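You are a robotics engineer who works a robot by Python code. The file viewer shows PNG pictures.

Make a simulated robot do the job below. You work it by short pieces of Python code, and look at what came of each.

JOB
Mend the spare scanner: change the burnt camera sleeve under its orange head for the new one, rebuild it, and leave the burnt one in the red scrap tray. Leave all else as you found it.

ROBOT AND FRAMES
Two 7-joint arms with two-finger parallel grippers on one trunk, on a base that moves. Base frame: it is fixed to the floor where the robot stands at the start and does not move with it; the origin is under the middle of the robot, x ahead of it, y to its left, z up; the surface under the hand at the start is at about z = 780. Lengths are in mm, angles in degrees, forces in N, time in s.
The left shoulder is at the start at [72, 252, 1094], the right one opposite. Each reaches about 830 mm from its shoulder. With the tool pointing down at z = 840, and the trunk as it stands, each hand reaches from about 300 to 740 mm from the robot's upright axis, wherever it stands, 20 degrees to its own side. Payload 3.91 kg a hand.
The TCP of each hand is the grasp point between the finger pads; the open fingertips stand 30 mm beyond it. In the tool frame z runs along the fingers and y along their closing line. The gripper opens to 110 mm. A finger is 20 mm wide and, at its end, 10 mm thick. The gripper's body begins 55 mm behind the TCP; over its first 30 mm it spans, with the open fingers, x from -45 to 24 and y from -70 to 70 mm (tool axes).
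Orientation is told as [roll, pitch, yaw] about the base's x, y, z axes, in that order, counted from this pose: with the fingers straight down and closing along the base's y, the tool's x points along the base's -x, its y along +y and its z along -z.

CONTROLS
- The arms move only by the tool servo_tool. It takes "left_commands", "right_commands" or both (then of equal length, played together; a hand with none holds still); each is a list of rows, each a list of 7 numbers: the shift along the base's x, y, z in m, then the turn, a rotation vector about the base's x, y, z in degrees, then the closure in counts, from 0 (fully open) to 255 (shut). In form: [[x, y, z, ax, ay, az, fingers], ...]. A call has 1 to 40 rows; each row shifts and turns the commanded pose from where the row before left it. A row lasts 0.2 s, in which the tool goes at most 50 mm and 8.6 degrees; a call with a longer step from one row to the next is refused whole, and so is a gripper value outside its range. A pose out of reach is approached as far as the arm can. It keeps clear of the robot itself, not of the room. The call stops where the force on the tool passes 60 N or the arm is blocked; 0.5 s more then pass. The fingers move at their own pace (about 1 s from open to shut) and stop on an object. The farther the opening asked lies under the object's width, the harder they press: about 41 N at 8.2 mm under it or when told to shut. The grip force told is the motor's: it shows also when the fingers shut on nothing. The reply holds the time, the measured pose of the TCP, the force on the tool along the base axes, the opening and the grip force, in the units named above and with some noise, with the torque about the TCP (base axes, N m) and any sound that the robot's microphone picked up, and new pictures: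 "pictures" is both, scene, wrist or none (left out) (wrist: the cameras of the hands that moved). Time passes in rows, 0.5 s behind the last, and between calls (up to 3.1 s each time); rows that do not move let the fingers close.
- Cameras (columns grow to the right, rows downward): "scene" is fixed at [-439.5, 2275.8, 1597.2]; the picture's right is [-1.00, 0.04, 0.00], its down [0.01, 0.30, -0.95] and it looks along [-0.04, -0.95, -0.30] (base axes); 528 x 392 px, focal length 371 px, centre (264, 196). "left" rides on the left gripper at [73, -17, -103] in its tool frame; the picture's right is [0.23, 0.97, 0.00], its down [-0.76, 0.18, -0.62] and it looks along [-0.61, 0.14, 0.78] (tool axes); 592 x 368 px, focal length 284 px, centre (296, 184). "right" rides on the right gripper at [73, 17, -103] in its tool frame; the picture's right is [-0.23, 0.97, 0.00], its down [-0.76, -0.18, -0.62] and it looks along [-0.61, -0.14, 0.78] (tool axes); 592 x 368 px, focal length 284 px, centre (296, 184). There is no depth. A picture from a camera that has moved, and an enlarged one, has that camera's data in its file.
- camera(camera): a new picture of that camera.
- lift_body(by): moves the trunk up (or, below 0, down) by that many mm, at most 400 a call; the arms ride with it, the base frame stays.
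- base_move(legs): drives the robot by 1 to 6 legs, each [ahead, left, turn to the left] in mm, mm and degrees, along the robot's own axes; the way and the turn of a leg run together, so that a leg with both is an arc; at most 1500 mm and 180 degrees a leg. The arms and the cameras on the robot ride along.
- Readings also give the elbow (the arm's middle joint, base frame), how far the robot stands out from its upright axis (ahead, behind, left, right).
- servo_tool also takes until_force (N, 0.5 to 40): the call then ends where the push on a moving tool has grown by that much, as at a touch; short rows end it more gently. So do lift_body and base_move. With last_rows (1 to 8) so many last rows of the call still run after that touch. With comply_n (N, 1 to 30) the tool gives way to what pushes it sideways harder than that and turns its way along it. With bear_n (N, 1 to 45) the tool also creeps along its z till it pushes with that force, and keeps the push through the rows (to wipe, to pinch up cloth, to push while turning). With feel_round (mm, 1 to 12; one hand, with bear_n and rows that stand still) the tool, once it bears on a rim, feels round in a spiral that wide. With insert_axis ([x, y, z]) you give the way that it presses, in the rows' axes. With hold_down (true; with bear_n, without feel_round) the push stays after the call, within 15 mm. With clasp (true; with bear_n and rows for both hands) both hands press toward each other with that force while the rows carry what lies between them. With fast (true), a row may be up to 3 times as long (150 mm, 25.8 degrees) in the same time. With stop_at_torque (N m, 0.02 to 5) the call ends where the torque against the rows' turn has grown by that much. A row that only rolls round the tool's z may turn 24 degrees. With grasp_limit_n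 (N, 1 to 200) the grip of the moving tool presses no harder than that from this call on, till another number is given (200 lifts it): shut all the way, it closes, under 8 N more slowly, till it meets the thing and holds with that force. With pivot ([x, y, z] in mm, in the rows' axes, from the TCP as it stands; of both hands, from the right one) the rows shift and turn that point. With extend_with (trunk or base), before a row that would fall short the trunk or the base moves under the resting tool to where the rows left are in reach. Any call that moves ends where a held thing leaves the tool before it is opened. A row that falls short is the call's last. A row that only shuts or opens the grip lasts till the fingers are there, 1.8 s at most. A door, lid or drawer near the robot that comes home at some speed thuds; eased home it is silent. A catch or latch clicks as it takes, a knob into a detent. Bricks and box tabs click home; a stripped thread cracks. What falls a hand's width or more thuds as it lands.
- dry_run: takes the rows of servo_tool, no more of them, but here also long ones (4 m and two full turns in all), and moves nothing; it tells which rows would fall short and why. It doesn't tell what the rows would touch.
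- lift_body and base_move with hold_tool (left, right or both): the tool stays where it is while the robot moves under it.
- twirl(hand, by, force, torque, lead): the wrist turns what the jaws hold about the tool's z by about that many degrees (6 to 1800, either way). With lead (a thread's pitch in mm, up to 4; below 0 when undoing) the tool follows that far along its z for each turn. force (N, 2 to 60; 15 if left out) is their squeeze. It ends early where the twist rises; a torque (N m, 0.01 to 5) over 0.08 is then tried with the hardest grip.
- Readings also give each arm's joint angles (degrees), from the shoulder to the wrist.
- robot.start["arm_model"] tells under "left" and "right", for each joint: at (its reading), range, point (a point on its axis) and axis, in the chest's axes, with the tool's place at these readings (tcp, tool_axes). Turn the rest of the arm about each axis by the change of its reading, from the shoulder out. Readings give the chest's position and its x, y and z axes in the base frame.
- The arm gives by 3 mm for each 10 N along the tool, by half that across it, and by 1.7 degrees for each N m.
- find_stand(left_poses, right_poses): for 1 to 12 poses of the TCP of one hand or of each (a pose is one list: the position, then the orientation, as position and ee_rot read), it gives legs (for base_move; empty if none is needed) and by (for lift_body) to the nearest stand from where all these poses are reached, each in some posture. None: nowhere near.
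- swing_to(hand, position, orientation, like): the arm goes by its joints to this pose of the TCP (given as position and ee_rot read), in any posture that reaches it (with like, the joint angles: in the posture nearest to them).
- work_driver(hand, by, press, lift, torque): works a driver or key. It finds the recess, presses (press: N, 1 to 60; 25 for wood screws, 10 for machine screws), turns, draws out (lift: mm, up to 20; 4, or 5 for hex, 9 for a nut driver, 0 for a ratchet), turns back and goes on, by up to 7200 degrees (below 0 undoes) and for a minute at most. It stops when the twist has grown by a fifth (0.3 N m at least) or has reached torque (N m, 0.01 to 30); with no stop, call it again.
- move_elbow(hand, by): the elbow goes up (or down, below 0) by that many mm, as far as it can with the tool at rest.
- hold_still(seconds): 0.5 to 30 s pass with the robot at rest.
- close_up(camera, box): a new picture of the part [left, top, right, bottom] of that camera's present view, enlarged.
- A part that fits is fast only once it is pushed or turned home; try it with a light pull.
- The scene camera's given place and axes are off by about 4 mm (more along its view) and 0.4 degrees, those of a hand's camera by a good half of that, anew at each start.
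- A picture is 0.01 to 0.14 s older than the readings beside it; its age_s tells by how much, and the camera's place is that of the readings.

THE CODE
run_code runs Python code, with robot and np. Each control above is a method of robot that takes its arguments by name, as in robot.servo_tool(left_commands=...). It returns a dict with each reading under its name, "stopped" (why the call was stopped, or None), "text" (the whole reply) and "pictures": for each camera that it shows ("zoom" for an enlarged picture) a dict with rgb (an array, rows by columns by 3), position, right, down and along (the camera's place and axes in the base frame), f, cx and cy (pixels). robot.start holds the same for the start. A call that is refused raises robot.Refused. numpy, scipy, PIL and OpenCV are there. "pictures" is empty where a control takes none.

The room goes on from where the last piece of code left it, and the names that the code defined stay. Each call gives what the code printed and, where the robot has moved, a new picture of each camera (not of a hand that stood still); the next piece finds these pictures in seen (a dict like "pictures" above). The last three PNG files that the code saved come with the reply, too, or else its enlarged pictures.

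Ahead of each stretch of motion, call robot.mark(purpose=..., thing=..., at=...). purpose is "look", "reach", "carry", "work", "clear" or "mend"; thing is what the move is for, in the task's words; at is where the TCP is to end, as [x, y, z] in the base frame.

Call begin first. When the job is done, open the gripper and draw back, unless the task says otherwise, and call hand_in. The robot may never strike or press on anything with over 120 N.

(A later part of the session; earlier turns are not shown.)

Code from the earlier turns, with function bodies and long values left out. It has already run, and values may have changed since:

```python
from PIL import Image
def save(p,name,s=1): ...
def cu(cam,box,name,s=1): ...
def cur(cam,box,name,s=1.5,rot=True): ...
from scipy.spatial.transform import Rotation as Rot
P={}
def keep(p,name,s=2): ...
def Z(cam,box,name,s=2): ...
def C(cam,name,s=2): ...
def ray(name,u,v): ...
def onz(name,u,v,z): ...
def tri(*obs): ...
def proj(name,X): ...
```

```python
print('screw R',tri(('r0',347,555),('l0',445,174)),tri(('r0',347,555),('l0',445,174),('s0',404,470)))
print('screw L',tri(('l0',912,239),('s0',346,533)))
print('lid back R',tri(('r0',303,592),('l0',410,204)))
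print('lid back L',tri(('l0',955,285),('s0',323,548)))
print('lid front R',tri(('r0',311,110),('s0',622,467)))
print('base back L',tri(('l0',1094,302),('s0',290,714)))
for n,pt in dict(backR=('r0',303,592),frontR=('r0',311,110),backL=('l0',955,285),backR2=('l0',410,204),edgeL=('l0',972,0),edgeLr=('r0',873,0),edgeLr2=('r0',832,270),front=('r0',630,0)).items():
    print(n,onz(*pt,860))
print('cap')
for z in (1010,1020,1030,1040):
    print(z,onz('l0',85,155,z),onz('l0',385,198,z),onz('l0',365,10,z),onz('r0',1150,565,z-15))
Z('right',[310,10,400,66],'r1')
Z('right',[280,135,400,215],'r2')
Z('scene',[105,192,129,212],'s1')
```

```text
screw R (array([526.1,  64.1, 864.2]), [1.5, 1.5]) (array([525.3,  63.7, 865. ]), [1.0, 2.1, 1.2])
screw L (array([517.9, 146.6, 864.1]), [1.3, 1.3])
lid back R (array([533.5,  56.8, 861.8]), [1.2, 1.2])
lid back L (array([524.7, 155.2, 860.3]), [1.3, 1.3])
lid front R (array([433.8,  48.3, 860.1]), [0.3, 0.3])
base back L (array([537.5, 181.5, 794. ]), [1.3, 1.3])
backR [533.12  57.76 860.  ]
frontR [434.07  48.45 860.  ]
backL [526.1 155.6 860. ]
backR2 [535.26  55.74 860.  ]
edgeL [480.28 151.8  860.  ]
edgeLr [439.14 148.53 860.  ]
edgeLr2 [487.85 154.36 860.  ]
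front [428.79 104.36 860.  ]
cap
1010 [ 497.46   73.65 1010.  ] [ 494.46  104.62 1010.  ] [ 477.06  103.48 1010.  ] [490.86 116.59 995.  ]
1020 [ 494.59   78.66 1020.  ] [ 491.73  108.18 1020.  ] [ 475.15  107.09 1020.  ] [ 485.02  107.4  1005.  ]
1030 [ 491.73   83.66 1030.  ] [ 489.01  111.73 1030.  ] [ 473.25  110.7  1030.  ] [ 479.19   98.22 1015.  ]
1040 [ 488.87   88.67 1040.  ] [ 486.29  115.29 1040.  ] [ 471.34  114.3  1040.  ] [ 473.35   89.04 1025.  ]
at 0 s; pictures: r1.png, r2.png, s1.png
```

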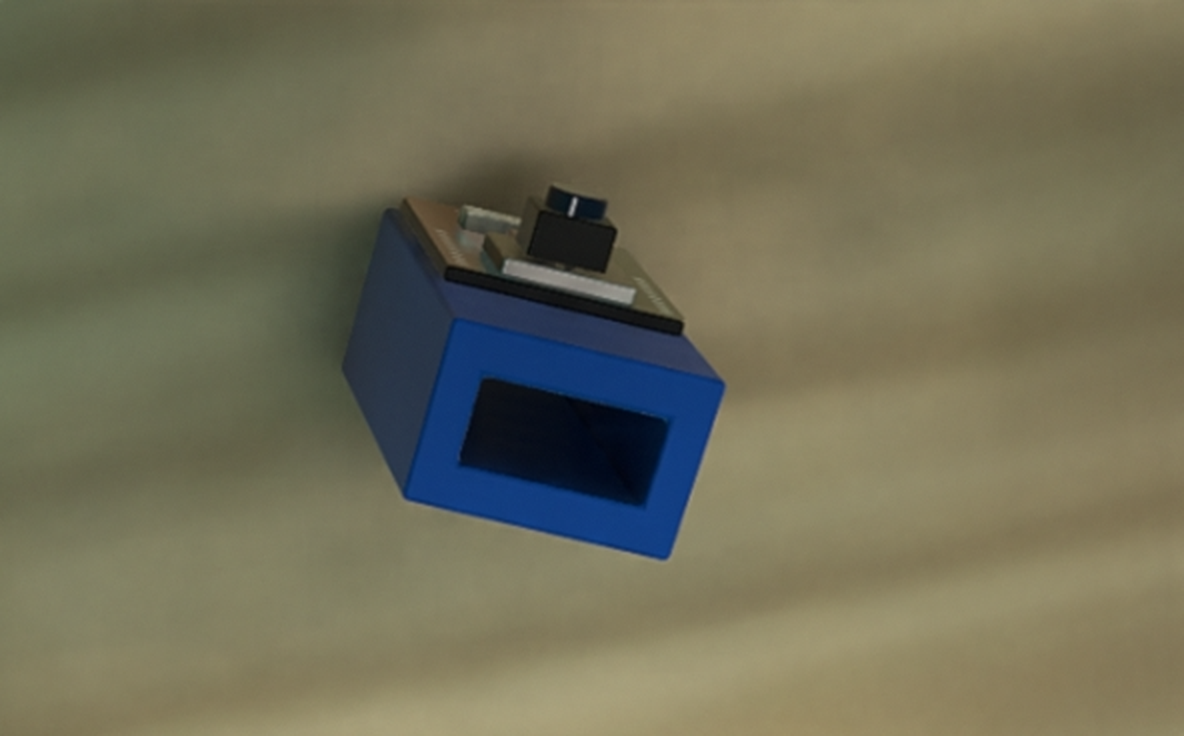

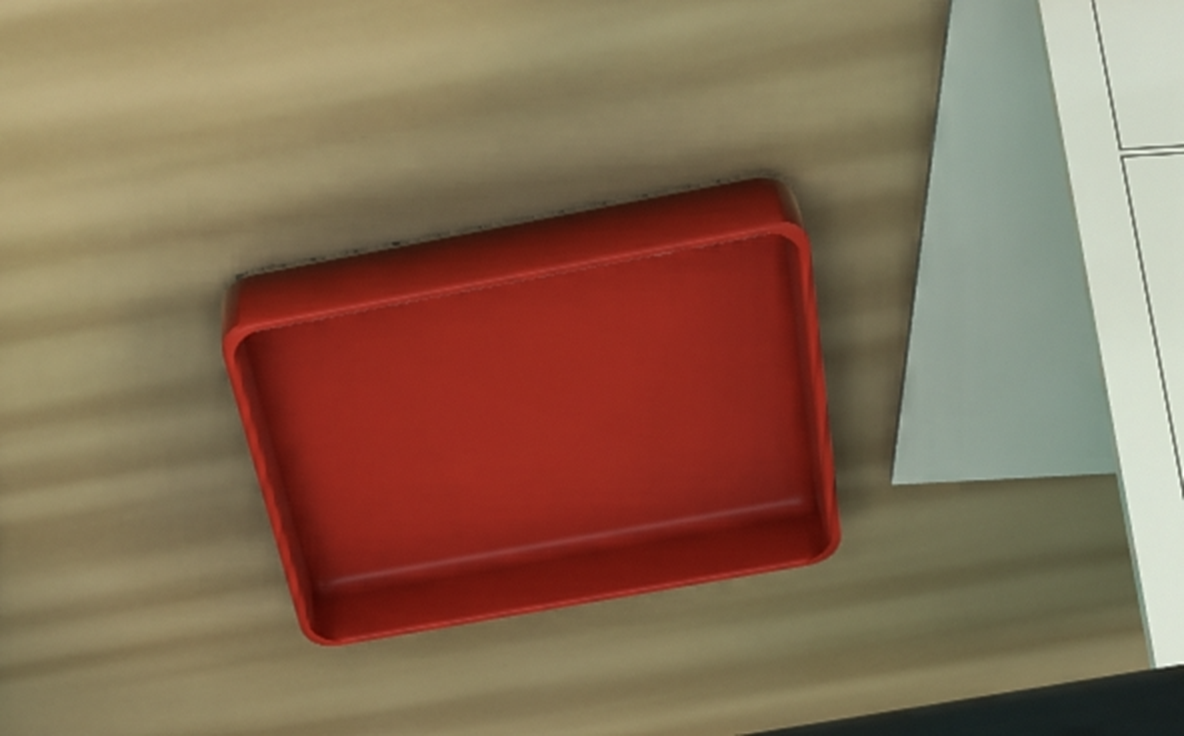

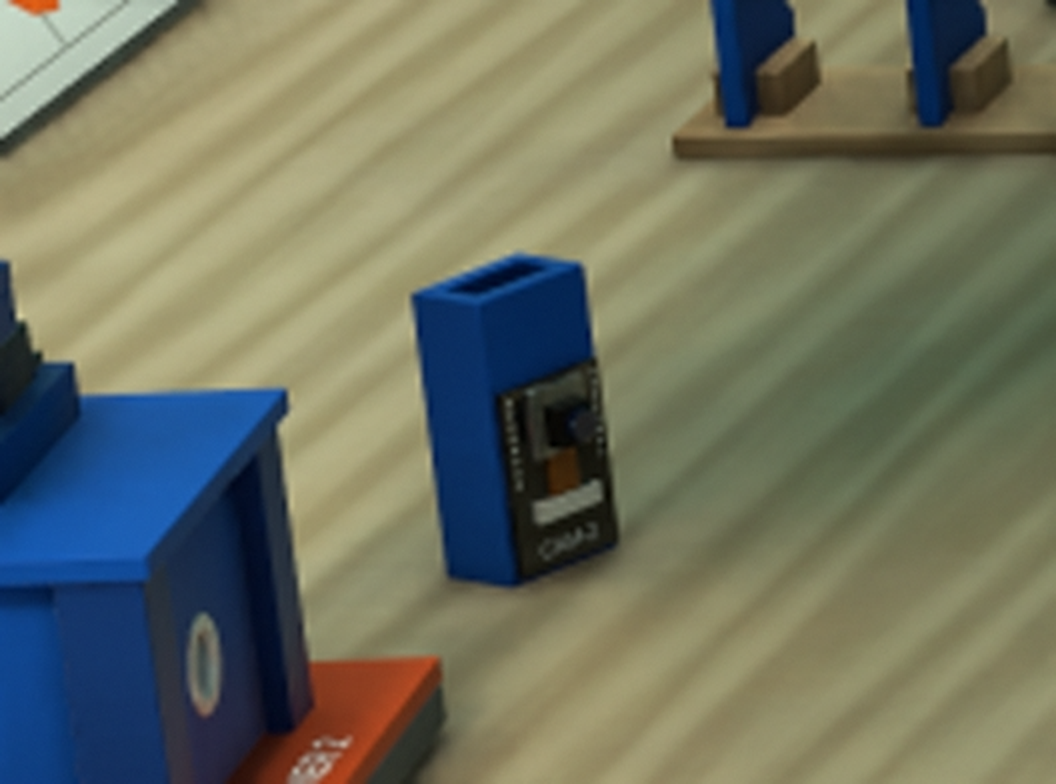

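```python
print('new sleeve')
print('FR',tri(('r1',456,320),('s1',581,264)))
print('FL',tri(('r1',725,383),('s1',481,304)))
print('BL',tri(('r1',668,560),('s1',412,295)))
print('BR',tri(('r1',405,498),('s1',518,253)))
for z in (838,840,842):
    pts=[onz('r1',*p,z) for p in [(456,320),(725,383),(668,560),(405,498)]]
    hp=[onz('r1',*p,z) for p in [(483,376),(672,419),(645,507),(459,464)]]
    print(z,np.array(pts)[:,:2].ravel(),np.mean(pts,0),[round(np.linalg.norm(pts[i]-pts[(i+1)%4]),1) for i in range(4)],[round(np.linalg.norm(hp[i]-hp[(i+1)%4]),1) for i in range(4)])
    d=pts[1]-pts[0]+pts[2]-pts[3]; print(np.degrees(np.arctan2(-d[0],d[1])))
print('bottom',onz('r1',386,210,780),onz('r1',342,370,780))
print('tray',[onz('r2',*p,802) for p in [(220,325),(807,218),(843,555),(308,650)]],[onz('r2',*p,780) for p in [(235,275),(780,175)]])
print('stand',onz('r2',893,484,780),onz('r2',950,0,780))
print('mast back-left edge')
print('sleeve bottom',tri(('l0',697,42),('s0',429,403)))
print('sleeve top',tri(('l0',586,105),('s0',412,267)))
print('head top',tri(('l0',482,165),('s0',400,178)))
print('spacer bottom',tri(('l0',718,30),('s0',432,433)))
for n,pt in dict(headtopBR=((1045,641),1000),sleevetopBR=((857,546),960),sleevebotBR=((632,431),900),frameBR=((956,555),1000),frameFR=((975,470),1000),wingtiptop=((690,350),1000),wingtipbot=((478,261),955),fr=((1093,438),1000)).items():
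    print(n,[onz('r0',*pt[0],pt[1]+dz) for dz in (-5,0,5)])
```

```text
new sleeve
FR (array([424.8, -90.4, 840.8]), [0.8, 0.8])
FL (array([436.7, -64. , 841.1]), [1.2, 1.2])
BL (array([452.9, -71.2, 840.9]), [1.1, 1.1])
BR (array([440.3, -97.8, 841.1]), [1.0, 1.0])
838 [426.24 -89.84 438.64 -63.07 454.76 -70.47 442.11 -97.28] [440.44 -80.17 838.  ] [np.float64(29.5), np.float64(17.7), np.float64(29.6), np.float64(17.5)] [np.float64(20.8), np.float64(8.8), np.float64(20.8), np.float64(8.7)]
-25.052386375053313
840 [425.8  -90.05 438.14 -63.41 454.19 -70.77 441.6  -97.46] [439.93 -80.42 840.  ] [np.float64(29.4), np.float64(17.7), np.float64(29.5), np.float64(17.4)] [np.float64(20.7), np.float64(8.7), np.float64(20.7), np.float64(8.6)]
-25.052386375053292
842 [425.36 -90.26 437.64 -63.75 453.61 -71.07 441.08 -97.64] [439.42 -80.68 842.  ] [np.float64(29.2), np.float64(17.6), np.float64(29.4), np.float64(17.4)] [np.float64(20.6), np.float64(8.7), np.float64(20.6), np.float64(8.6)]
-25.05238637505336
bottom [425.77 -90.17 780.  ] [441.36 -97.56 780.  ]
tray [array([ 661.14, -205.82,  802.  ]), array([662.25, -77.59, 802.  ]), array([759.97, -77.34, 802.  ]), array([ 761.13, -206.47,  802.  ])] [array([ 663.81, -202.71,  780.  ]), array([665.07, -79.71, 780.  ])]
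stand [760.02 -61.1  780.  ] [629.5  -40.94 780.  ]
mast back-left edge
sleeve bottom (array([487.4, 116.3, 913. ]), [1.2, 1.2])
sleeve top (array([486.5, 116.1, 974.8]), [1.4, 1.4])
head top (array([ 486.3,  115.9, 1014.8]), [1.4, 1.4])
spacer bottom (array([487.5, 116.6, 899.3]), [0.9, 0.9])
headtopBR [array([500.29, 105.53, 995.  ]), array([ 497.2 ,  101.14, 1000.  ]), array([ 494.11,   96.75, 1005.  ])]
sleevetopBR [array([499.24, 103.6 , 955.  ]), array([496.56,  99.8 , 960.  ]), array([493.87,  96.  , 965.  ])]
sleevebotBR [array([496.89,  99.94, 895.  ]), array([494.67,  96.8 , 900.  ]), array([492.45,  93.66, 905.  ])]
frameBR [array([482.61,  87.92, 995.  ]), array([ 479.84,   83.85, 1000.  ]), array([ 477.07,   79.79, 1005.  ])]
frameFR [array([469.64,  86.55, 995.  ]), array([ 467.11,   82.5 , 1000.  ]), array([ 464.58,   78.46, 1005.  ])]
wingtiptop [array([442.63,  42.52, 995.  ]), array([ 440.59,   39.28, 1000.  ]), array([ 438.55,   36.04, 1005.  ])]
wingtipbot [array([439.16,  36.04, 950.  ]), array([437.46,  33.36, 955.  ]), array([435.76,  30.67, 960.  ])]
fr [array([468.56, 101.48, 995.  ]), array([ 466.05,   97.17, 1000.  ]), array([ 463.54,   92.85, 1005.  ])]
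at 0 s; pictures: none, as the robot has not moved
```

```python
C('left','lf');C('right','rf');Z('scene',[10,150,160,260],'sf')
print('table left edge',onz('lf',950,0,780),onz('lf',770,296,780))
print('rack',onz('lf',608,104,786),onz('lf',718,130,786),onz('lf',760,0,786))
print('rack scene',[onz('sf',2*u,2*v,785) for u,v in [(236,280),(367,279),(384,259)]])
print('table corner',onz('sf',2*371,2*314,780),onz('sf',2*508,2*142,780))
print('sheet',tri(('lf',250,64),('rf',768,208)), onz('lf',767,270,785),onz('sf',2*146,2*302,785))
for z in (1015,1020,1025):
    print(z,[onz('r0',*p,z) for p in [(1045,641),(956,555),(975,470),(690,350),(1093,438)]])
print(tri(('r0',690,350),('s0',611,127)),tri(('r0',478,261),('s0',617,209)))
def pose(r,h): return np.array(r[h+'_position'],float),np.array(r[h+'_ee_rot'],float)
r=robot.start
def dr(h,p0,y0,wps):
    rows=[];p=np.array(p0,float);y=y0
    for w in wps:
        rows.append(list((np.array(w[:3])-p)/1000)+[0,0,w[3]-y,100]);p=np.array(w[:3],float);y=w[3]
    return robot.dry_run(**{h+'_commands':rows})['text']
print(dr('left',r['left_position'],0,[(479,101,1100,5.3),(479,101,1050,5.3),(479,101,1095,5.3),(440,335,1050,5.3),(440,335,815,5.3),(440,335,1050,5.3),(479,101,1095,5.3),(479,101,1020,5.3),(479,101,1100,5.3),(470,330,1100,5.3)]))
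print(dr('right',r['right_position'],0,[(479,101,1100,5.3),(479,101,985,5.3),(479,101,1125,5.3),(560,-150,1100,0),(700,-150,855,0),(690,-150,930,0),(440,-80,900,-25),(440,-80,852,-25),(440,-80,1100,0),(479,101,1125,5.3)]))
```

```text
table left edge [426.02 419.69 780.  ] [663.25 398.78 780.  ]
rack [537.69 215.72 786.  ] [536.62 299.13 786.  ] [454.15 296.41 786.  ]
rack scene [array([534.9 , 297.51, 785.  ]), array([326.57, 301.9 , 785.  ]), array([327.8 , 215.68, 785.  ])]
table corner [278.23 428.9  780.  ] [ 288.88 -478.77  780.  ]
sheet (array([567. , -30.4, 786.1]), [1.8, 1.8]) [636.94 382.86 785.  ] [635.   380.68 785.  ]
1015 [array([ 487.93,   87.97, 1015.  ]), array([ 471.54,   71.65, 1015.  ]), array([ 459.51,   70.37, 1015.  ]), array([ 434.47,   29.55, 1015.  ]), array([ 458.51,   84.22, 1015.  ])]
1020 [array([ 484.84,   83.58, 1020.  ]), array([ 468.77,   67.58, 1020.  ]), array([ 456.98,   66.33, 1020.  ]), array([ 432.43,   26.31, 1020.  ]), array([ 456.  ,   79.91, 1020.  ])]
1025 [array([ 481.75,   79.19, 1025.  ]), array([ 466.  ,   63.51, 1025.  ]), array([ 454.45,   62.29, 1025.  ]), array([ 430.39,   23.07, 1025.  ]), array([ 453.49,   75.59, 1025.  ])]
(array([ 430.3,   27.4, 1015.1]), [4.0, 4.0]) (array([430.7,  22.9, 974.2]), [0.2, 0.2])
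every row is in reach
right hand would fall short: row 2, 3 (row 2: the arm would meet the other arm; short by 68.0 mm and 0.0 degrees; another posture of the arm reaches the last pose; with extend_with the robot looks for a place from which the rows are in reach)
at 0 s; pictures: scene, lf.png, rf.png, sf.png
```

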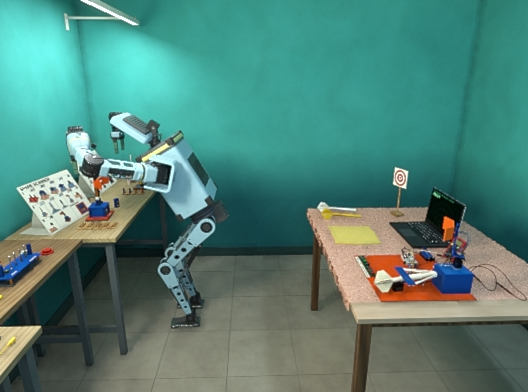

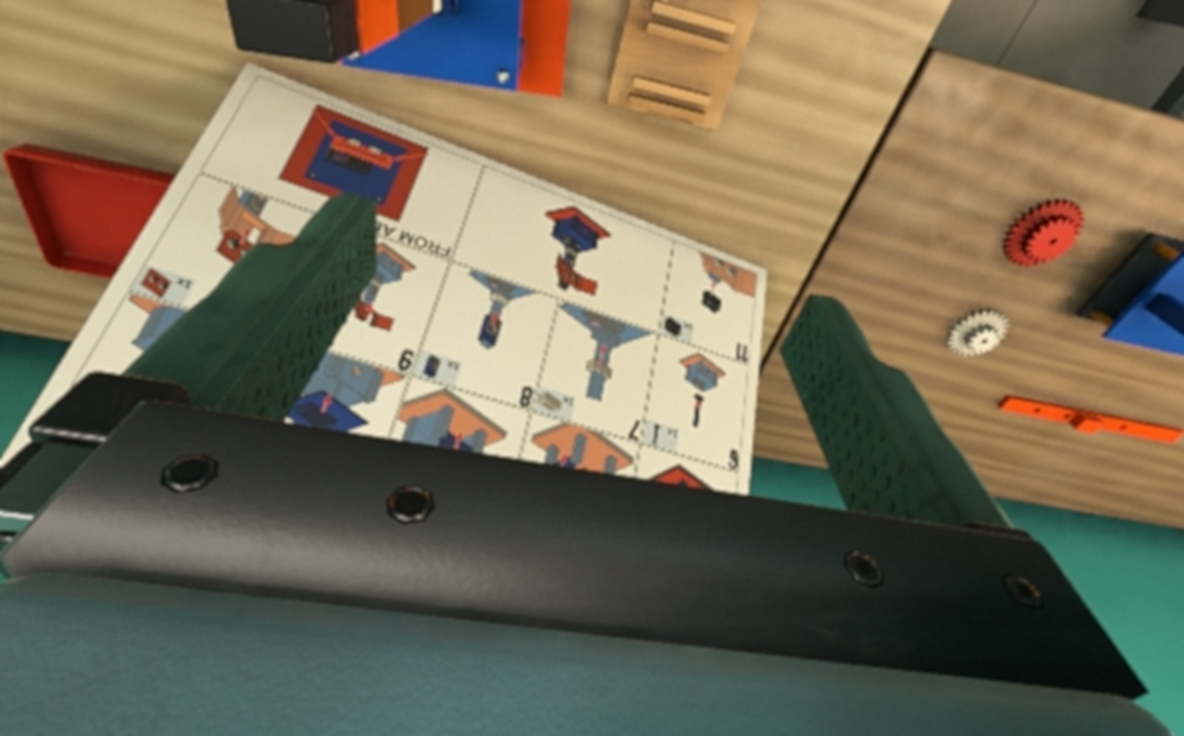

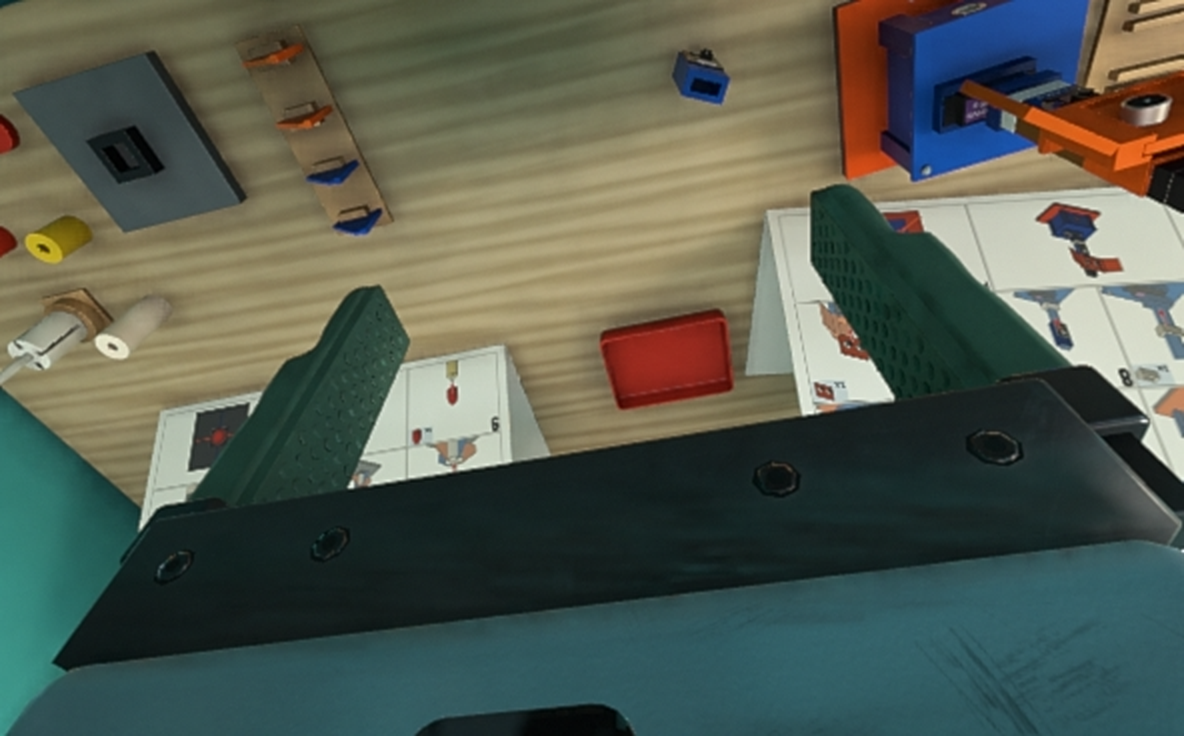

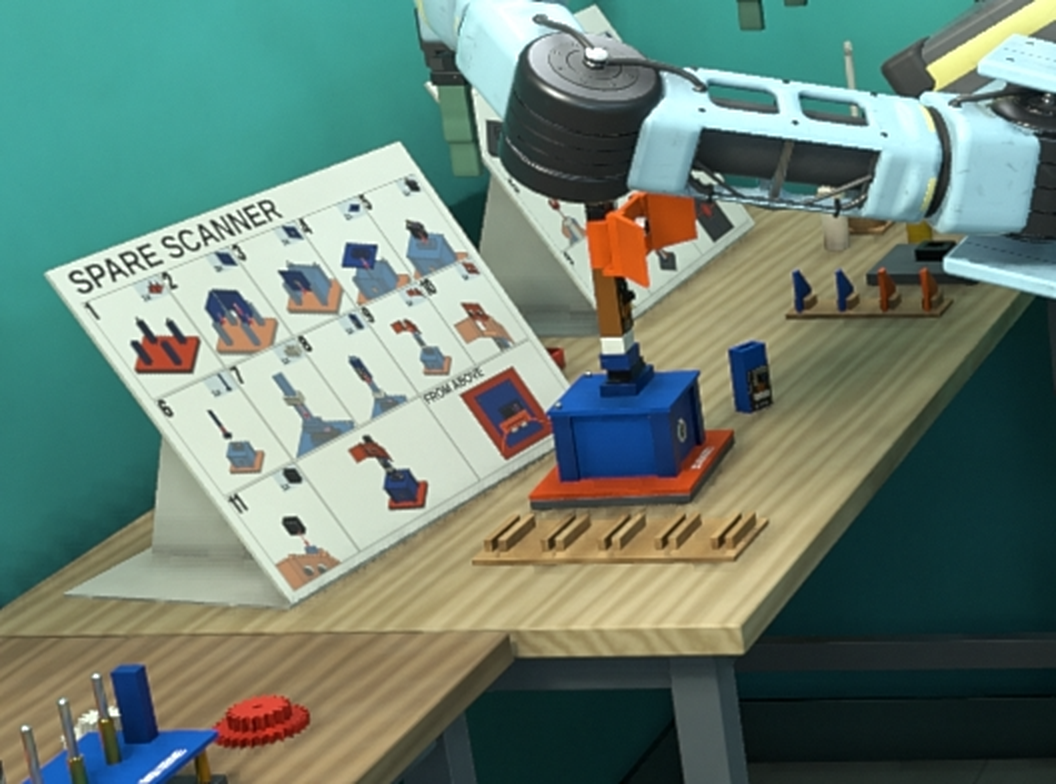

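```python
last=robot.start
def cnt(w): return float(np.clip(round(255*(1-w/110)),0,255))
G={'left':0.,'right':0.}
def Rm(e): return Rot.from_euler('xyz',e,degrees=True)
def plan(h,wps,rot=None,g=None,v=32,blend=25,nmin=2,gspan=(0,1),rspan=(0,1),p0=None,e0=None):
    if p0 is None: p0=np.array(last[h+'_position'],float)
    if e0 is None: e0=np.array(last[h+'_ee_rot'],float)
    pts=[np.array(p0,float)]+[np.array(w,float) for w in wps]
    poly=[pts[0]]
    for i in range(1,len(pts)-1):
        a,b,c=pts[i-1],pts[i],pts[i+1]
        la,lc=np.linalg.norm(a-b),np.linalg.norm(c-b)
        bl=blend[i-1] if isinstance(blend,(list,tuple)) else blend
        A=b+(a-b)/la*min(bl,la/2); Cc=b+(c-b)/lc*min(bl,lc/2)
        for t in np.linspace(0,1,12): poly.append((1-t)**2*A+2*t*(1-t)*b+t*t*Cc)
    poly.append(pts[-1]); poly=np.array(poly)
    s=np.r_[0,np.cumsum(np.linalg.norm(np.diff(poly,axis=0),axis=1))]; L=s[-1]
    rv=np.zeros(3) if rot is None else (Rm(rot)*Rm(e0).inv()).as_rotvec(degrees=True)
    n=max(nmin,int(np.ceil(L/v))+2,int(np.ceil(np.linalg.norm(rv)/6/(rspan[1]-rspan[0])))+2 if np.linalg.norm(rv)>1 else 0)
    w=np.array([min(1,(i+1)/3,(n-i)/3) for i in range(n)]); u=np.r_[0,np.cumsum(w)/w.sum()]
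    Q=np.array([np.interp(u*L,s,poly[:,k]) for k in range(3)]).T
    ur=np.clip((u-rspan[0])/(rspan[1]-rspan[0]),0,1); ug=np.clip((u-gspan[0])/(gspan[1]-gspan[0]),0,1)
    g0=G[h]; g1=g0 if g is None else g
    return [[float(x) for x in list((Q[i+1]-Q[i])/1000)+list(rv*(ur[i+1]-ur[i]))+[round(g0+(g1-g0)*ug[i+1])]] for i in range(n)]
def show(r,hs=('left','right')):
    print('t',r['time_s'],'stopped',r['stopped'])
    for h in hs:
        print(h,r[h+'_position'],r[h+'_ee_rot'],'F',r[h+'_force'],'M',r[h+'_moment'],'open',r[h+'_opening'],r[h+'_finger_force'],'J',r[h+'_joint angles'])
    for k in r:
        if k not in robot.start: print('  ',k,r[k])
def run(left=None,right=None,**kw):
    global last
    a={}
    if left is not None and right is not None:
        n=max(len(left),len(right))
        left=left+[[0]*6+[left[-1][6]]]*(n-len(left)); right=right+[[0]*6+[right[-1][6]]]*(n-len(right))
    if left is not None: a['left_commands']=left
    if right is not None: a['right_commands']=right
    r=robot.servo_tool(**a,**kw); last=r
    if left is not None: G['left']=left[-1][6]
    if right is not None: G['right']=right[-1][6]
    show(r,[k[:-9] for k in a]); return r
robot.mark(purpose='reach',thing='black cap of the spare scanner',at=[478.5,101.2,1052])
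r=run(left=plan('left',[(478.5,101.2,1110),(478.5,101.2,1085)],rot=(0,0,5.3),g=cnt(56),v=28))
print(r['text'])
C('left','l1');Z('left',[200,70,400,200],'l2');Z('scene',[80,160,125,205],'s2')
```

```text
t 1.9 stopped None
left [480.2, 102.7, 1083.5] [0.2, 0.1, 5.1] F [-0.1, -0.5, -0.2] M [0.0, 0.03, -0.02] open 56.5 0.0 J [142.4, 27.4, -87.9, 96.8, 111.3, -99.8, 76.7]
   left joints allow a turn about the tool's z of [250.0, -100.0]
time_s: 1.9
left_position: [480.2, 102.7, 1083.5]
left_ee_rot: [0.2, 0.1, 5.1]
left_force: [-0.1, -0.5, -0.2]
left_moment: [0.0, 0.03, -0.02]
left_opening: 56.5
left_finger_force: 0.0
left_joint angles: [142.4, 27.4, -87.9, 96.8, 111.3, -99.8, 76.7]
left_elbow: [359.5, 375.2, 1210.3]
right_position: [404.0, -153.6, 1168.0]
right_ee_rot: [-0.1, 0.0, -0.1]
right_force: [-0.1, 0.0, 0.0]
right_moment: [0.01, -0.01, 0.0]
right_opening: 110.1
right_finger_force: 0.0
right_joint angles: [142.6, 34.8, -69.4, 105.6, -60.7, 115.2, -98.9]
right_elbow: [334.7, -420.8, 1215.6]
left joints allow a turn about the tool's z of: [250.0, -100.0]
trunk travel left (down, up): [-358.0, 156.0]
robot x, y, heading: [0.2, -1.0, -0.1]
stands out: [527.0, 304.0, 442.0, 491.0]
chest position: [54.8, 0.5, 1104.7]
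chest axes: [[0.8643, 0.0, -0.503], [0.0, 1.0, 0.0], [0.503, 0.0, 0.8643]]
at 2 s; pictures: scene, left, l1.png, l2.png, s2.png
```

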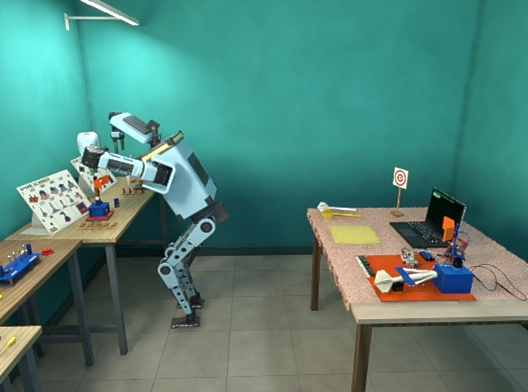

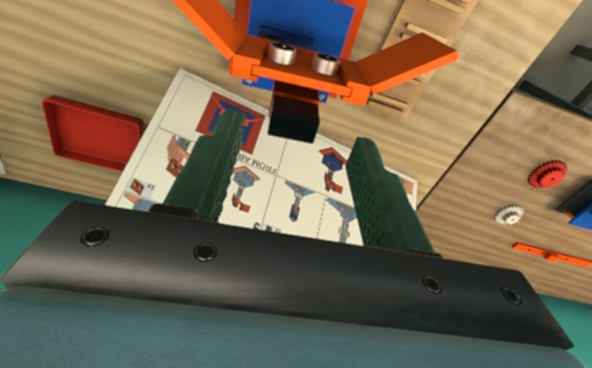

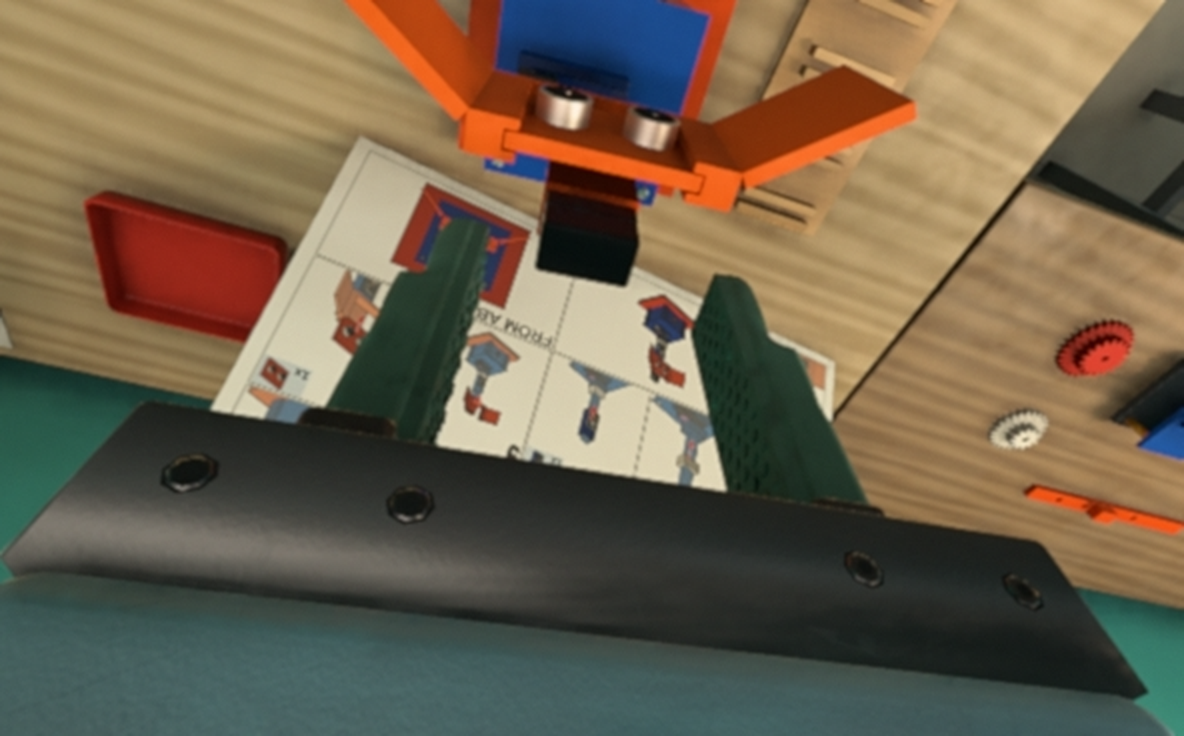

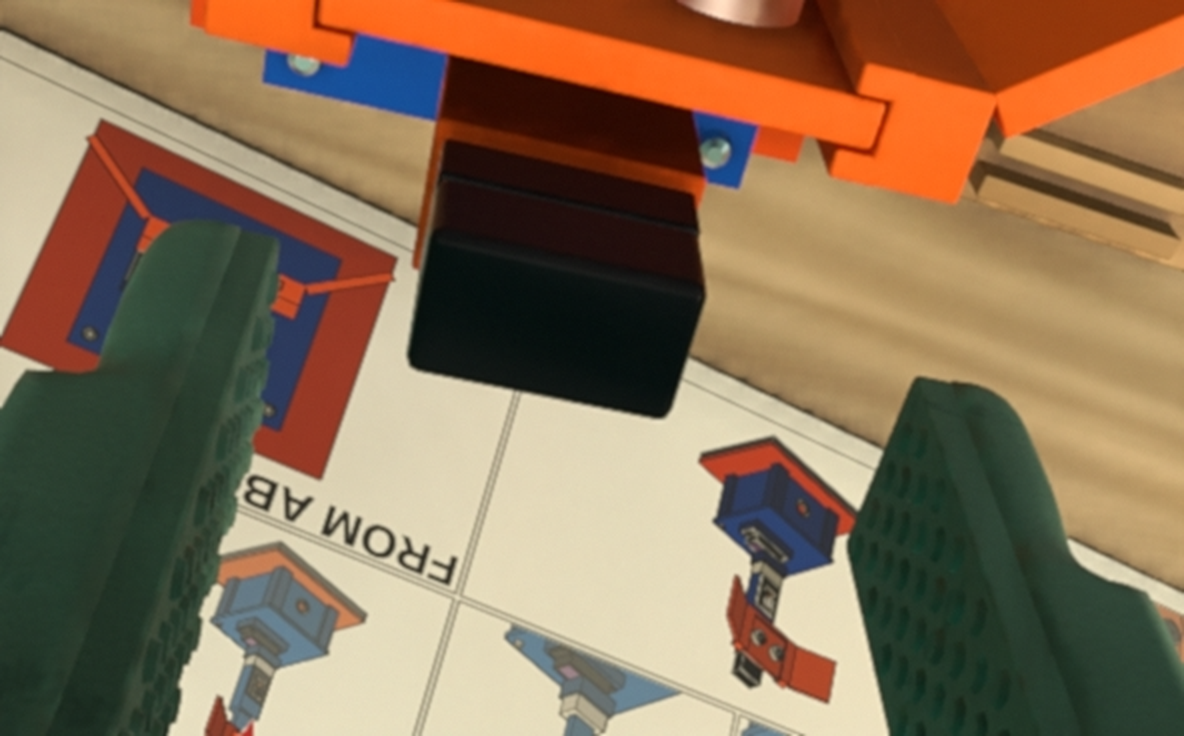

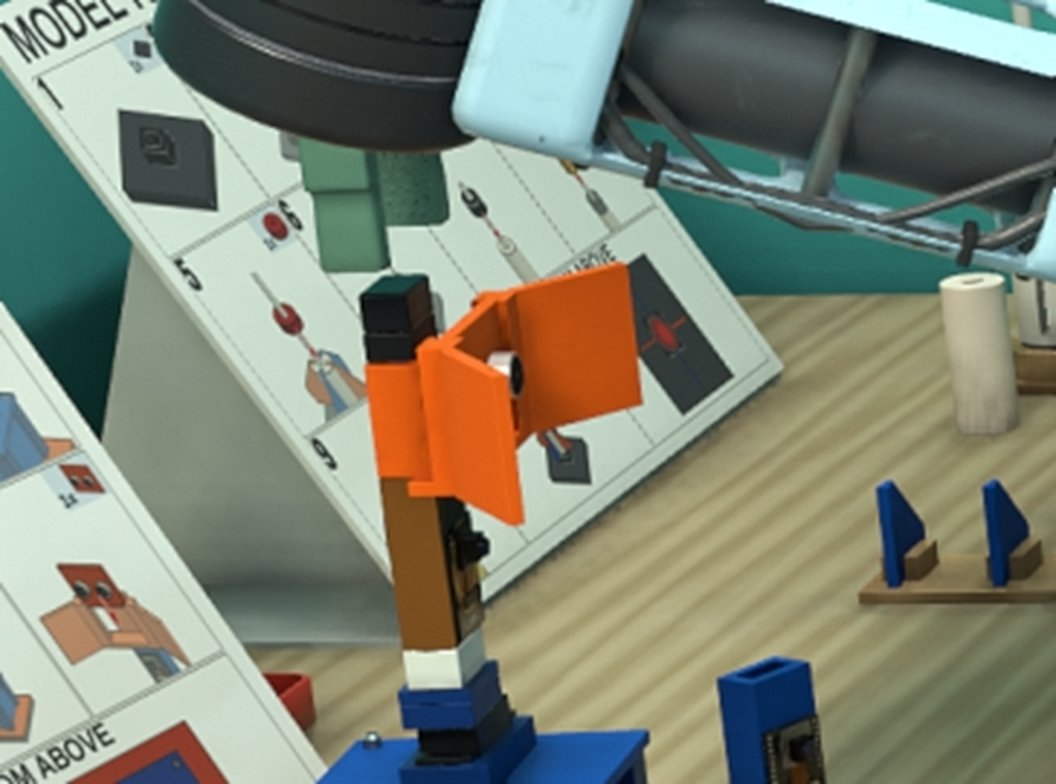

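```python
r=robot.camera(camera='left'); print(r.keys()); print(r['text'])
print('cap BL',tri(('l0',387,199),('l2',668,420)),'BR',tri(('l0',83,157),('l2',406,367)))
def rect(name,pts,z):
    q=np.array([onz(name,*p,z) for p in pts])
    d=q[1]-q[0]+q[2]-q[3]
    print('z',z,'c',q.mean(0),'sides',[round(float(np.linalg.norm(q[i]-q[(i+1)%4])),2) for i in range(4)],'yaw',round(float(np.degrees(np.arctan2(-d[0],d[1]))),2))
    return q
for z in (1038,1040,1042): rect('l2',[(432,236),(706,290),(668,420),(406,367)],z)
a,b=onz('l2',206,33,1021),onz('l2',959,203,1021);print(a,b,(a+b)/2,np.degrees(np.arctan2(-(b-a)[0],(b-a)[1])))
a,b=onz('l2',262,83,860),onz('l2',740,188,860);print(a,b,(a+b)/2,np.degrees(np.arctan2(-(b-a)[0],(b-a)[1])))
print('frame BR',tri(('l2',206,33),('r0',956,555)))
print('frame BL',tri(('l2',959,203),('s2',416,348)))
print('cap BL',tri(('l2',668,420),('s2',360,295)))
print('head BR',tri(('l2',412,266),('r0',1045,641)))
```

```text
dict_keys(['stopped', 'text', 'taken', 'pictures'])
taken
cap BL (array([ 486.3,  115.3, 1038.9]), [0.4, 0.4]) BR (array([ 489.3,   87.6, 1037.9]), [0.4, 0.4])
z 1038 c [ 480.19  100.99 1038.  ] sides [27.58, 15.24, 27.92, 14.74] yaw 5.58
z 1040 c [ 479.19  100.68 1040.  ] sides [27.21, 15.03, 27.54, 14.54] yaw 5.58
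z 1042 c [ 478.19  100.37 1042.  ] sides [26.83, 14.82, 27.16, 14.34] yaw 5.58
[ 468.08   60.4  1021.  ] [ 460.81  140.25 1021.  ] [ 464.44  100.33 1021.  ] 5.199187089473961
[534.43  55.48 860.  ] [525.03 155.6  860.  ] [529.73 105.54 860.  ] 5.3615450998298515
frame BR (array([ 465. ,   61.3, 1027.8]), [0.5, 0.5])
frame BL (array([ 458.4,  137.9, 1026.5]), [0.6, 0.6])
cap BL (array([ 484.6,  114.9, 1039.4]), [1.0, 1.0])
head BR (array([ 487.5,   86.7, 1016.6]), [0.5, 0.5])
at 2 s; pictures: none, as the robot has not moved
```

```python
r=run(left=plan('left',[(479.7,101.0,1051)],rot=(0,0,5.3),v=12))
Z('left',[200,110,400,240],'l3');Z('scene',[80,160,125,205],'s3')
```

```text
t 3.3 stopped None
left [478.6, 99.2, 1051.8] [-0.2, 0.0, 5.7] F [0.0, -0.3, -0.3] M [-0.01, -0.01, -0.03] open 56.5 0.1 J [139.3, 28.2, -88.9, 99.8, 108.5, -96.7, 78.5]
   left joints allow a turn about the tool's z of [250.0, -110.0]
at 3 s; pictures: scene, left, l3.png, s3.png
```

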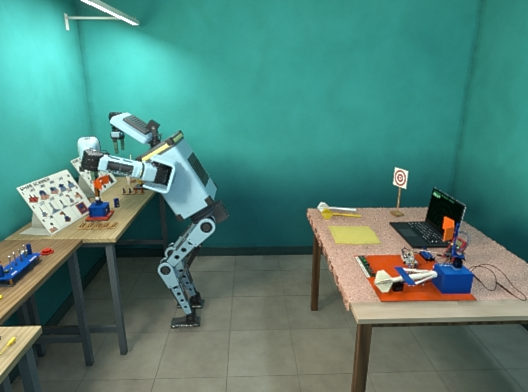

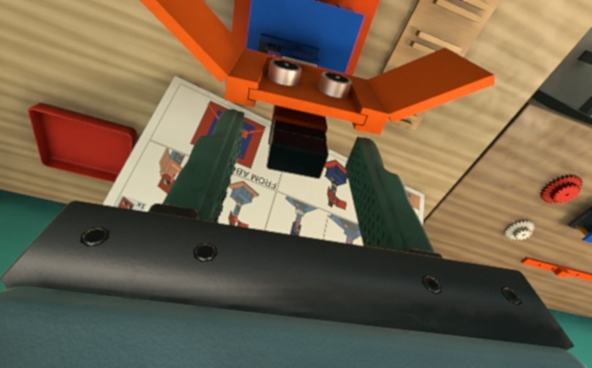

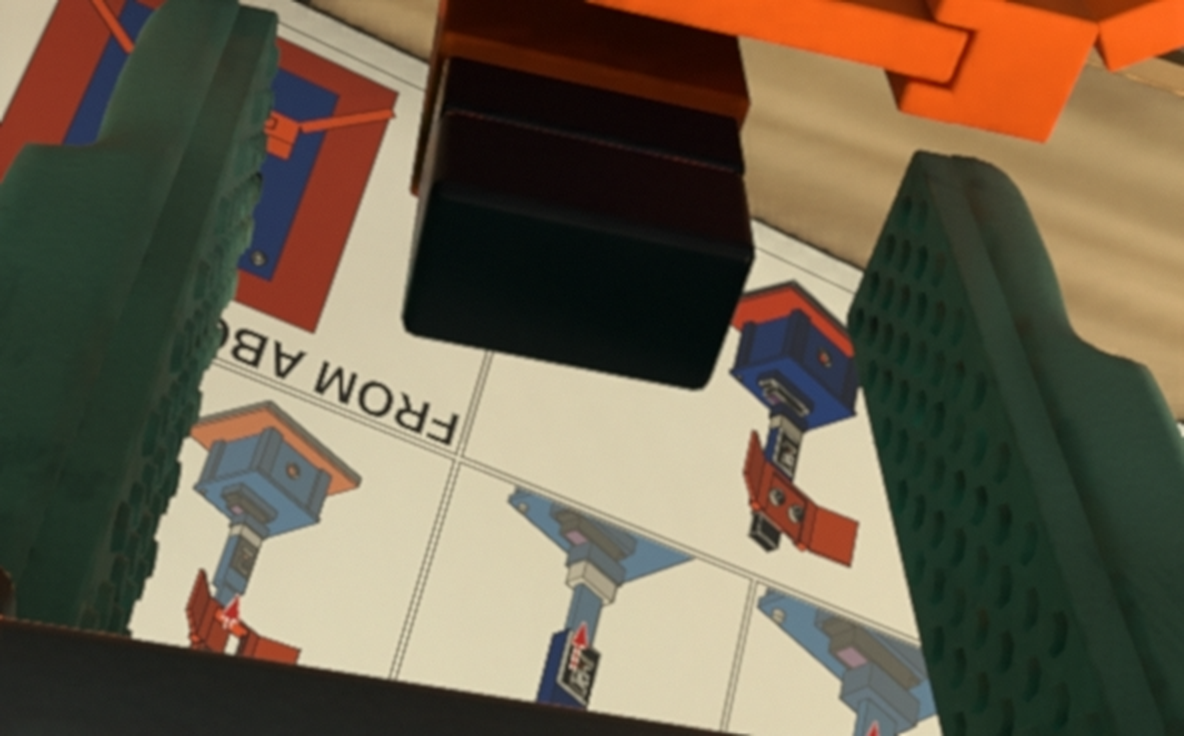

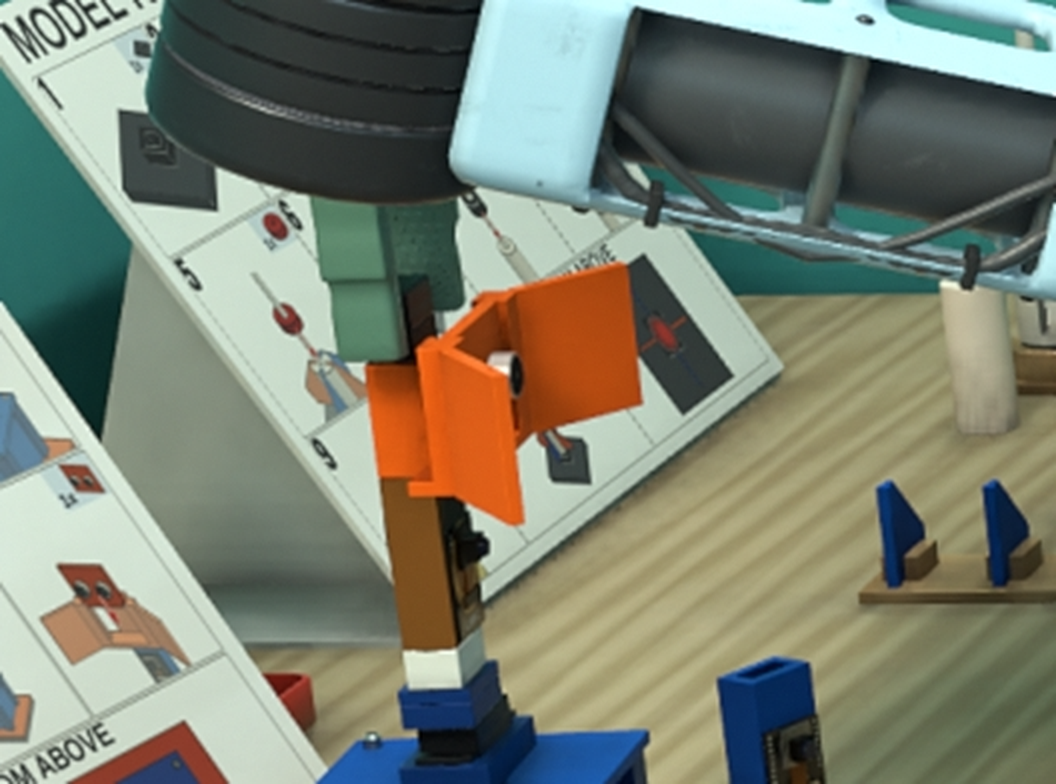

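```python
for z in (1038,1039,1040): rect('l3',[(432,185),(756,252),(706,393),(400,329)],z)
print('cap BL',tri(('l0',387,199),('l2',668,420),('l3',706,393)),'BR',tri(('l0',83,157),('l2',406,367),('l3',400,329)))
def tool(h,X,r=None):
    r=r or last
    return Rm(r[h+'_ee_rot']).inv().apply(np.array(X)-np.array(r[h+'_position']))
for p in [(917,152),(850,315),(275,12),(238,0)]:
    print(p,tool('left',onz('l3',*p,1021.8)))
Z('left',[205,100,265,160],'a');Z('left',[335,125,395,185],'b')
```

```text
z 1038 c [ 482.45  101.36 1038.  ] sides [28.09, 15.61, 28.38, 15.08] yaw 4.84
z 1039 c [ 481.81  101.14 1039.  ] sides [27.85, 15.47, 28.13, 14.95] yaw 4.84
z 1040 c [ 481.17  100.93 1040.  ] sides [27.61, 15.34, 27.89, 14.82] yaw 4.84
cap BL (array([ 486.3,  115.3, 1040.2]), [0.2, 1.0, 1.0]) BR (array([ 489.3,   87.8, 1039.1]), [0.2, 0.9, 0.9])
(917, 152) [ -7.85  31.7  -29.89]
(850, 315) [ 11.07  31.74 -29.89]
(275, 12) [ -8.12 -28.06 -30.1 ]
(238, 0) [ -8.5  -31.34 -30.11]
at 3 s; pictures: a.png, b.png
```

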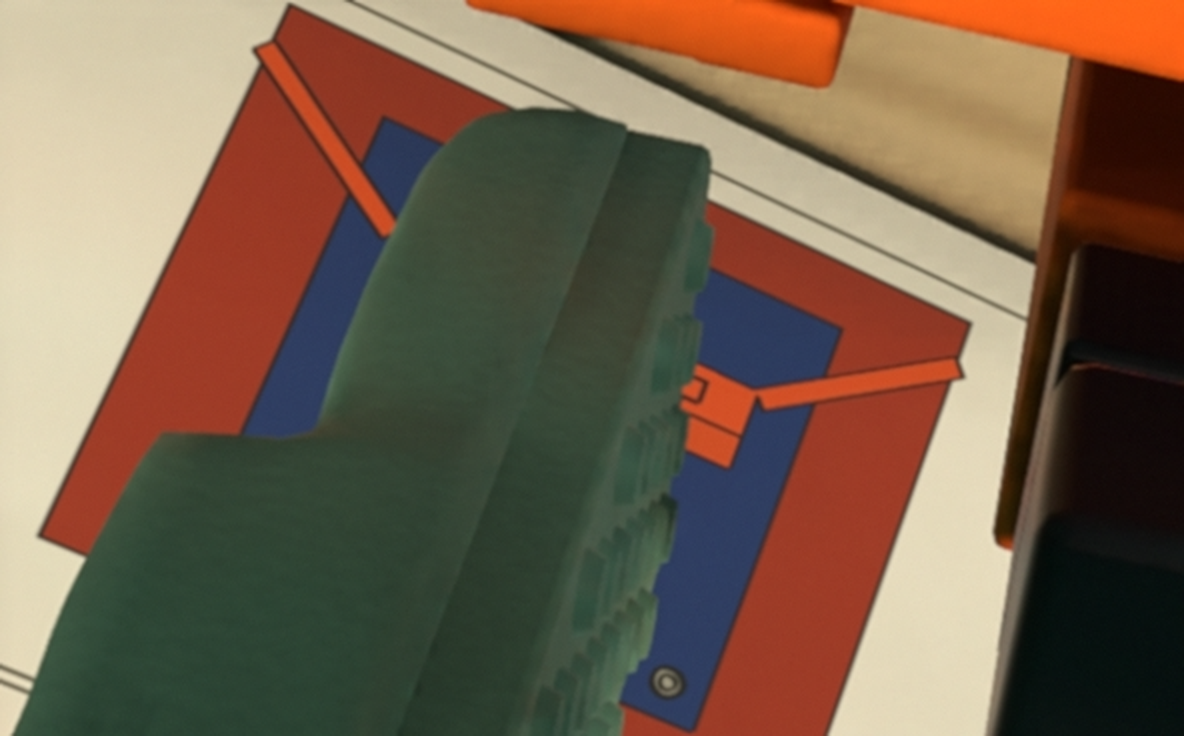

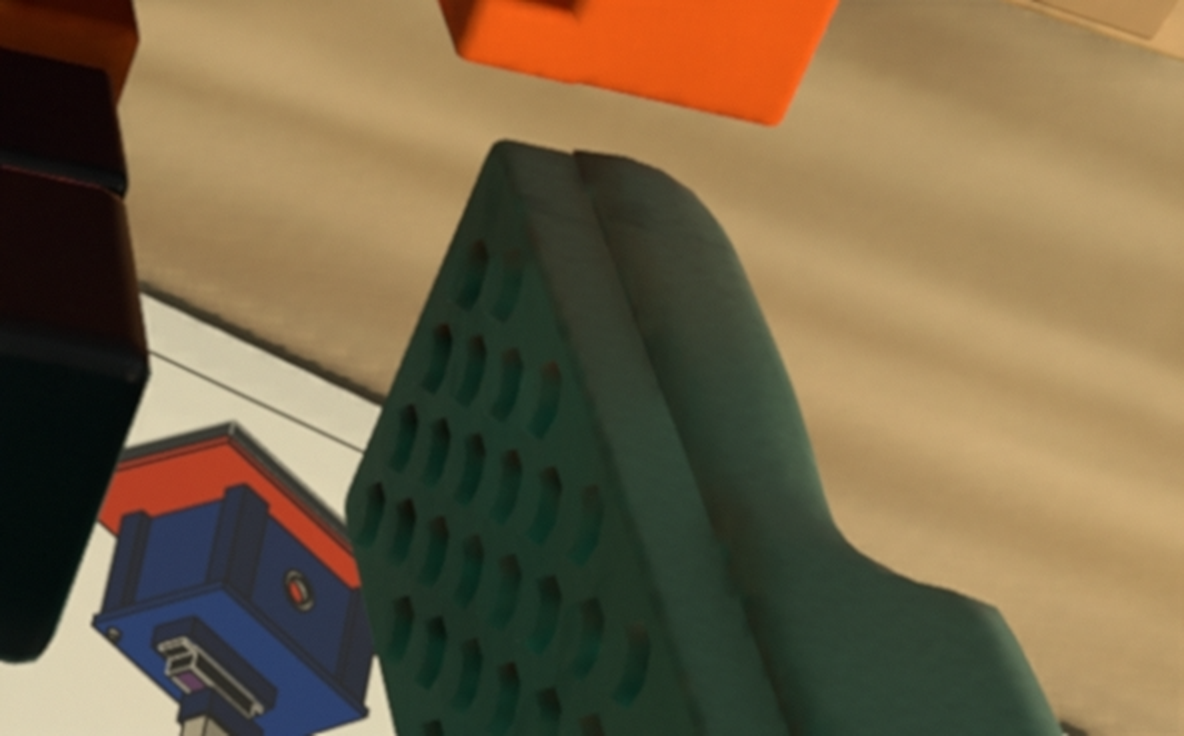

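```python
CMD={'left':[np.array([478.0,99.5,1052.5]),np.array([-0.2,-0.1,5.5])],'right':[np.array([404.0,-153.6,1168.0]),np.array([-0.1,0,-0.1])]}
def go(h,wps,**k): return plan(h,wps,p0=CMD[h][0],e0=CMD[h][1],**k)
def sync(h): CMD[h]=[np.array(last[h+'_position'],float),np.array(last[h+'_ee_rot'],float)]
def run(left=None,right=None,**kw):
    global last
    a={}
    if left is not None and right is not None:
        n=max(len(left),len(right))
        left=left+[[0]*6+[left[-1][6]]]*(n-len(left)); right=right+[[0]*6+[right[-1][6]]]*(n-len(right))
    if left is not None: a['left_commands']=left
    if right is not None: a['right_commands']=right
    r=robot.servo_tool(**a,**kw); last=r
    for k,rows in a.items():
        h=k[:-9]; G[h]=rows[-1][6]
        R=Rm(CMD[h][1]); p=CMD[h][0].copy()
        for row in rows:
            p+=np.array(row[:3])*1000; R=Rot.from_rotvec(row[3:6],degrees=True)*R
        CMD[h]=[p,R.as_euler('xyz',degrees=True)]
        if r['stopped'] or 'bear_n' in kw or 'comply_n' in kw: sync(h)
    show(r,[k[:-9] for k in a]); print('CMD',{k[:-9]:CMD[k[:-9]] for k in a}); return r
def still(g,n=1): return [[0,0,0,0,0,0,g]]*n
r=run(left=go('left',[(479.2,100.0,1051)],rot=(0,0,5.3),g=cnt(36),nmin=2)[:]+still(255,3),grasp_limit_n=25)
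print(r['text'])
Z('left',[200,110,400,240],'l4');
```

```text
t 5.2 stopped None
left [479.0, 99.6, 1049.5] [0.2, 0.0, 5.3] F [0.1, -0.4, -0.5] M [0.03, -0.01, -0.01] open 27.8 22.9 J [139.2, 28.0, -89.0, 99.8, 108.3, -96.9, 78.2]
   left_mean force [0.03, -0.06, -0.37]
   right_mean force [0.02, 0.08, 0.14]
   left joints allow a turn about the tool's z of [250.0, -110.0]
CMD {'left': [array([ 479.2,  100. , 1051. ]), array([0. , 0. , 5.3])]}
time_s: 5.2
left_position: [479.0, 99.6, 1049.5]
left_ee_rot: [0.2, 0.0, 5.3]
left_force: [0.1, -0.4, -0.5]
left_mean force: [0.03, -0.06, -0.37]
left_moment: [0.03, -0.01, -0.01]
left_opening: 27.8
left_finger_force: 22.9
left_joint angles: [139.2, 28.0, -89.0, 99.8, 108.3, -96.9, 78.2]
left_elbow: [362.3, 383.3, 1192.3]
right_position: [403.9, -153.7, 1168.0]
right_ee_rot: [-0.1, 0.0, -0.1]
right_force: [0.6, -0.1, -0.6]
right_mean force: [0.02, 0.08, 0.14]
right_moment: [0.0, 0.02, 0.03]
right_opening: 110.1
right_finger_force: 0.0
right_joint angles: [142.6, 34.8, -69.4, 105.6, -60.7, 115.2, -98.9]
right_elbow: [334.7, -420.8, 1215.6]
left joints allow a turn about the tool's z of: [250.0, -110.0]
trunk travel left (down, up): [-358.0, 156.0]
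robot x, y, heading: [0.2, -1.0, -0.1]
stands out: [525.0, 304.0, 443.0, 491.0]
chest position: [54.7, 0.5, 1104.7]
chest axes: [[0.8643, 0.0, -0.503], [0.0, 1.0, 0.0], [0.503, 0.0, 0.8643]]
at 5 s; pictures: scene, left, l4.png
```

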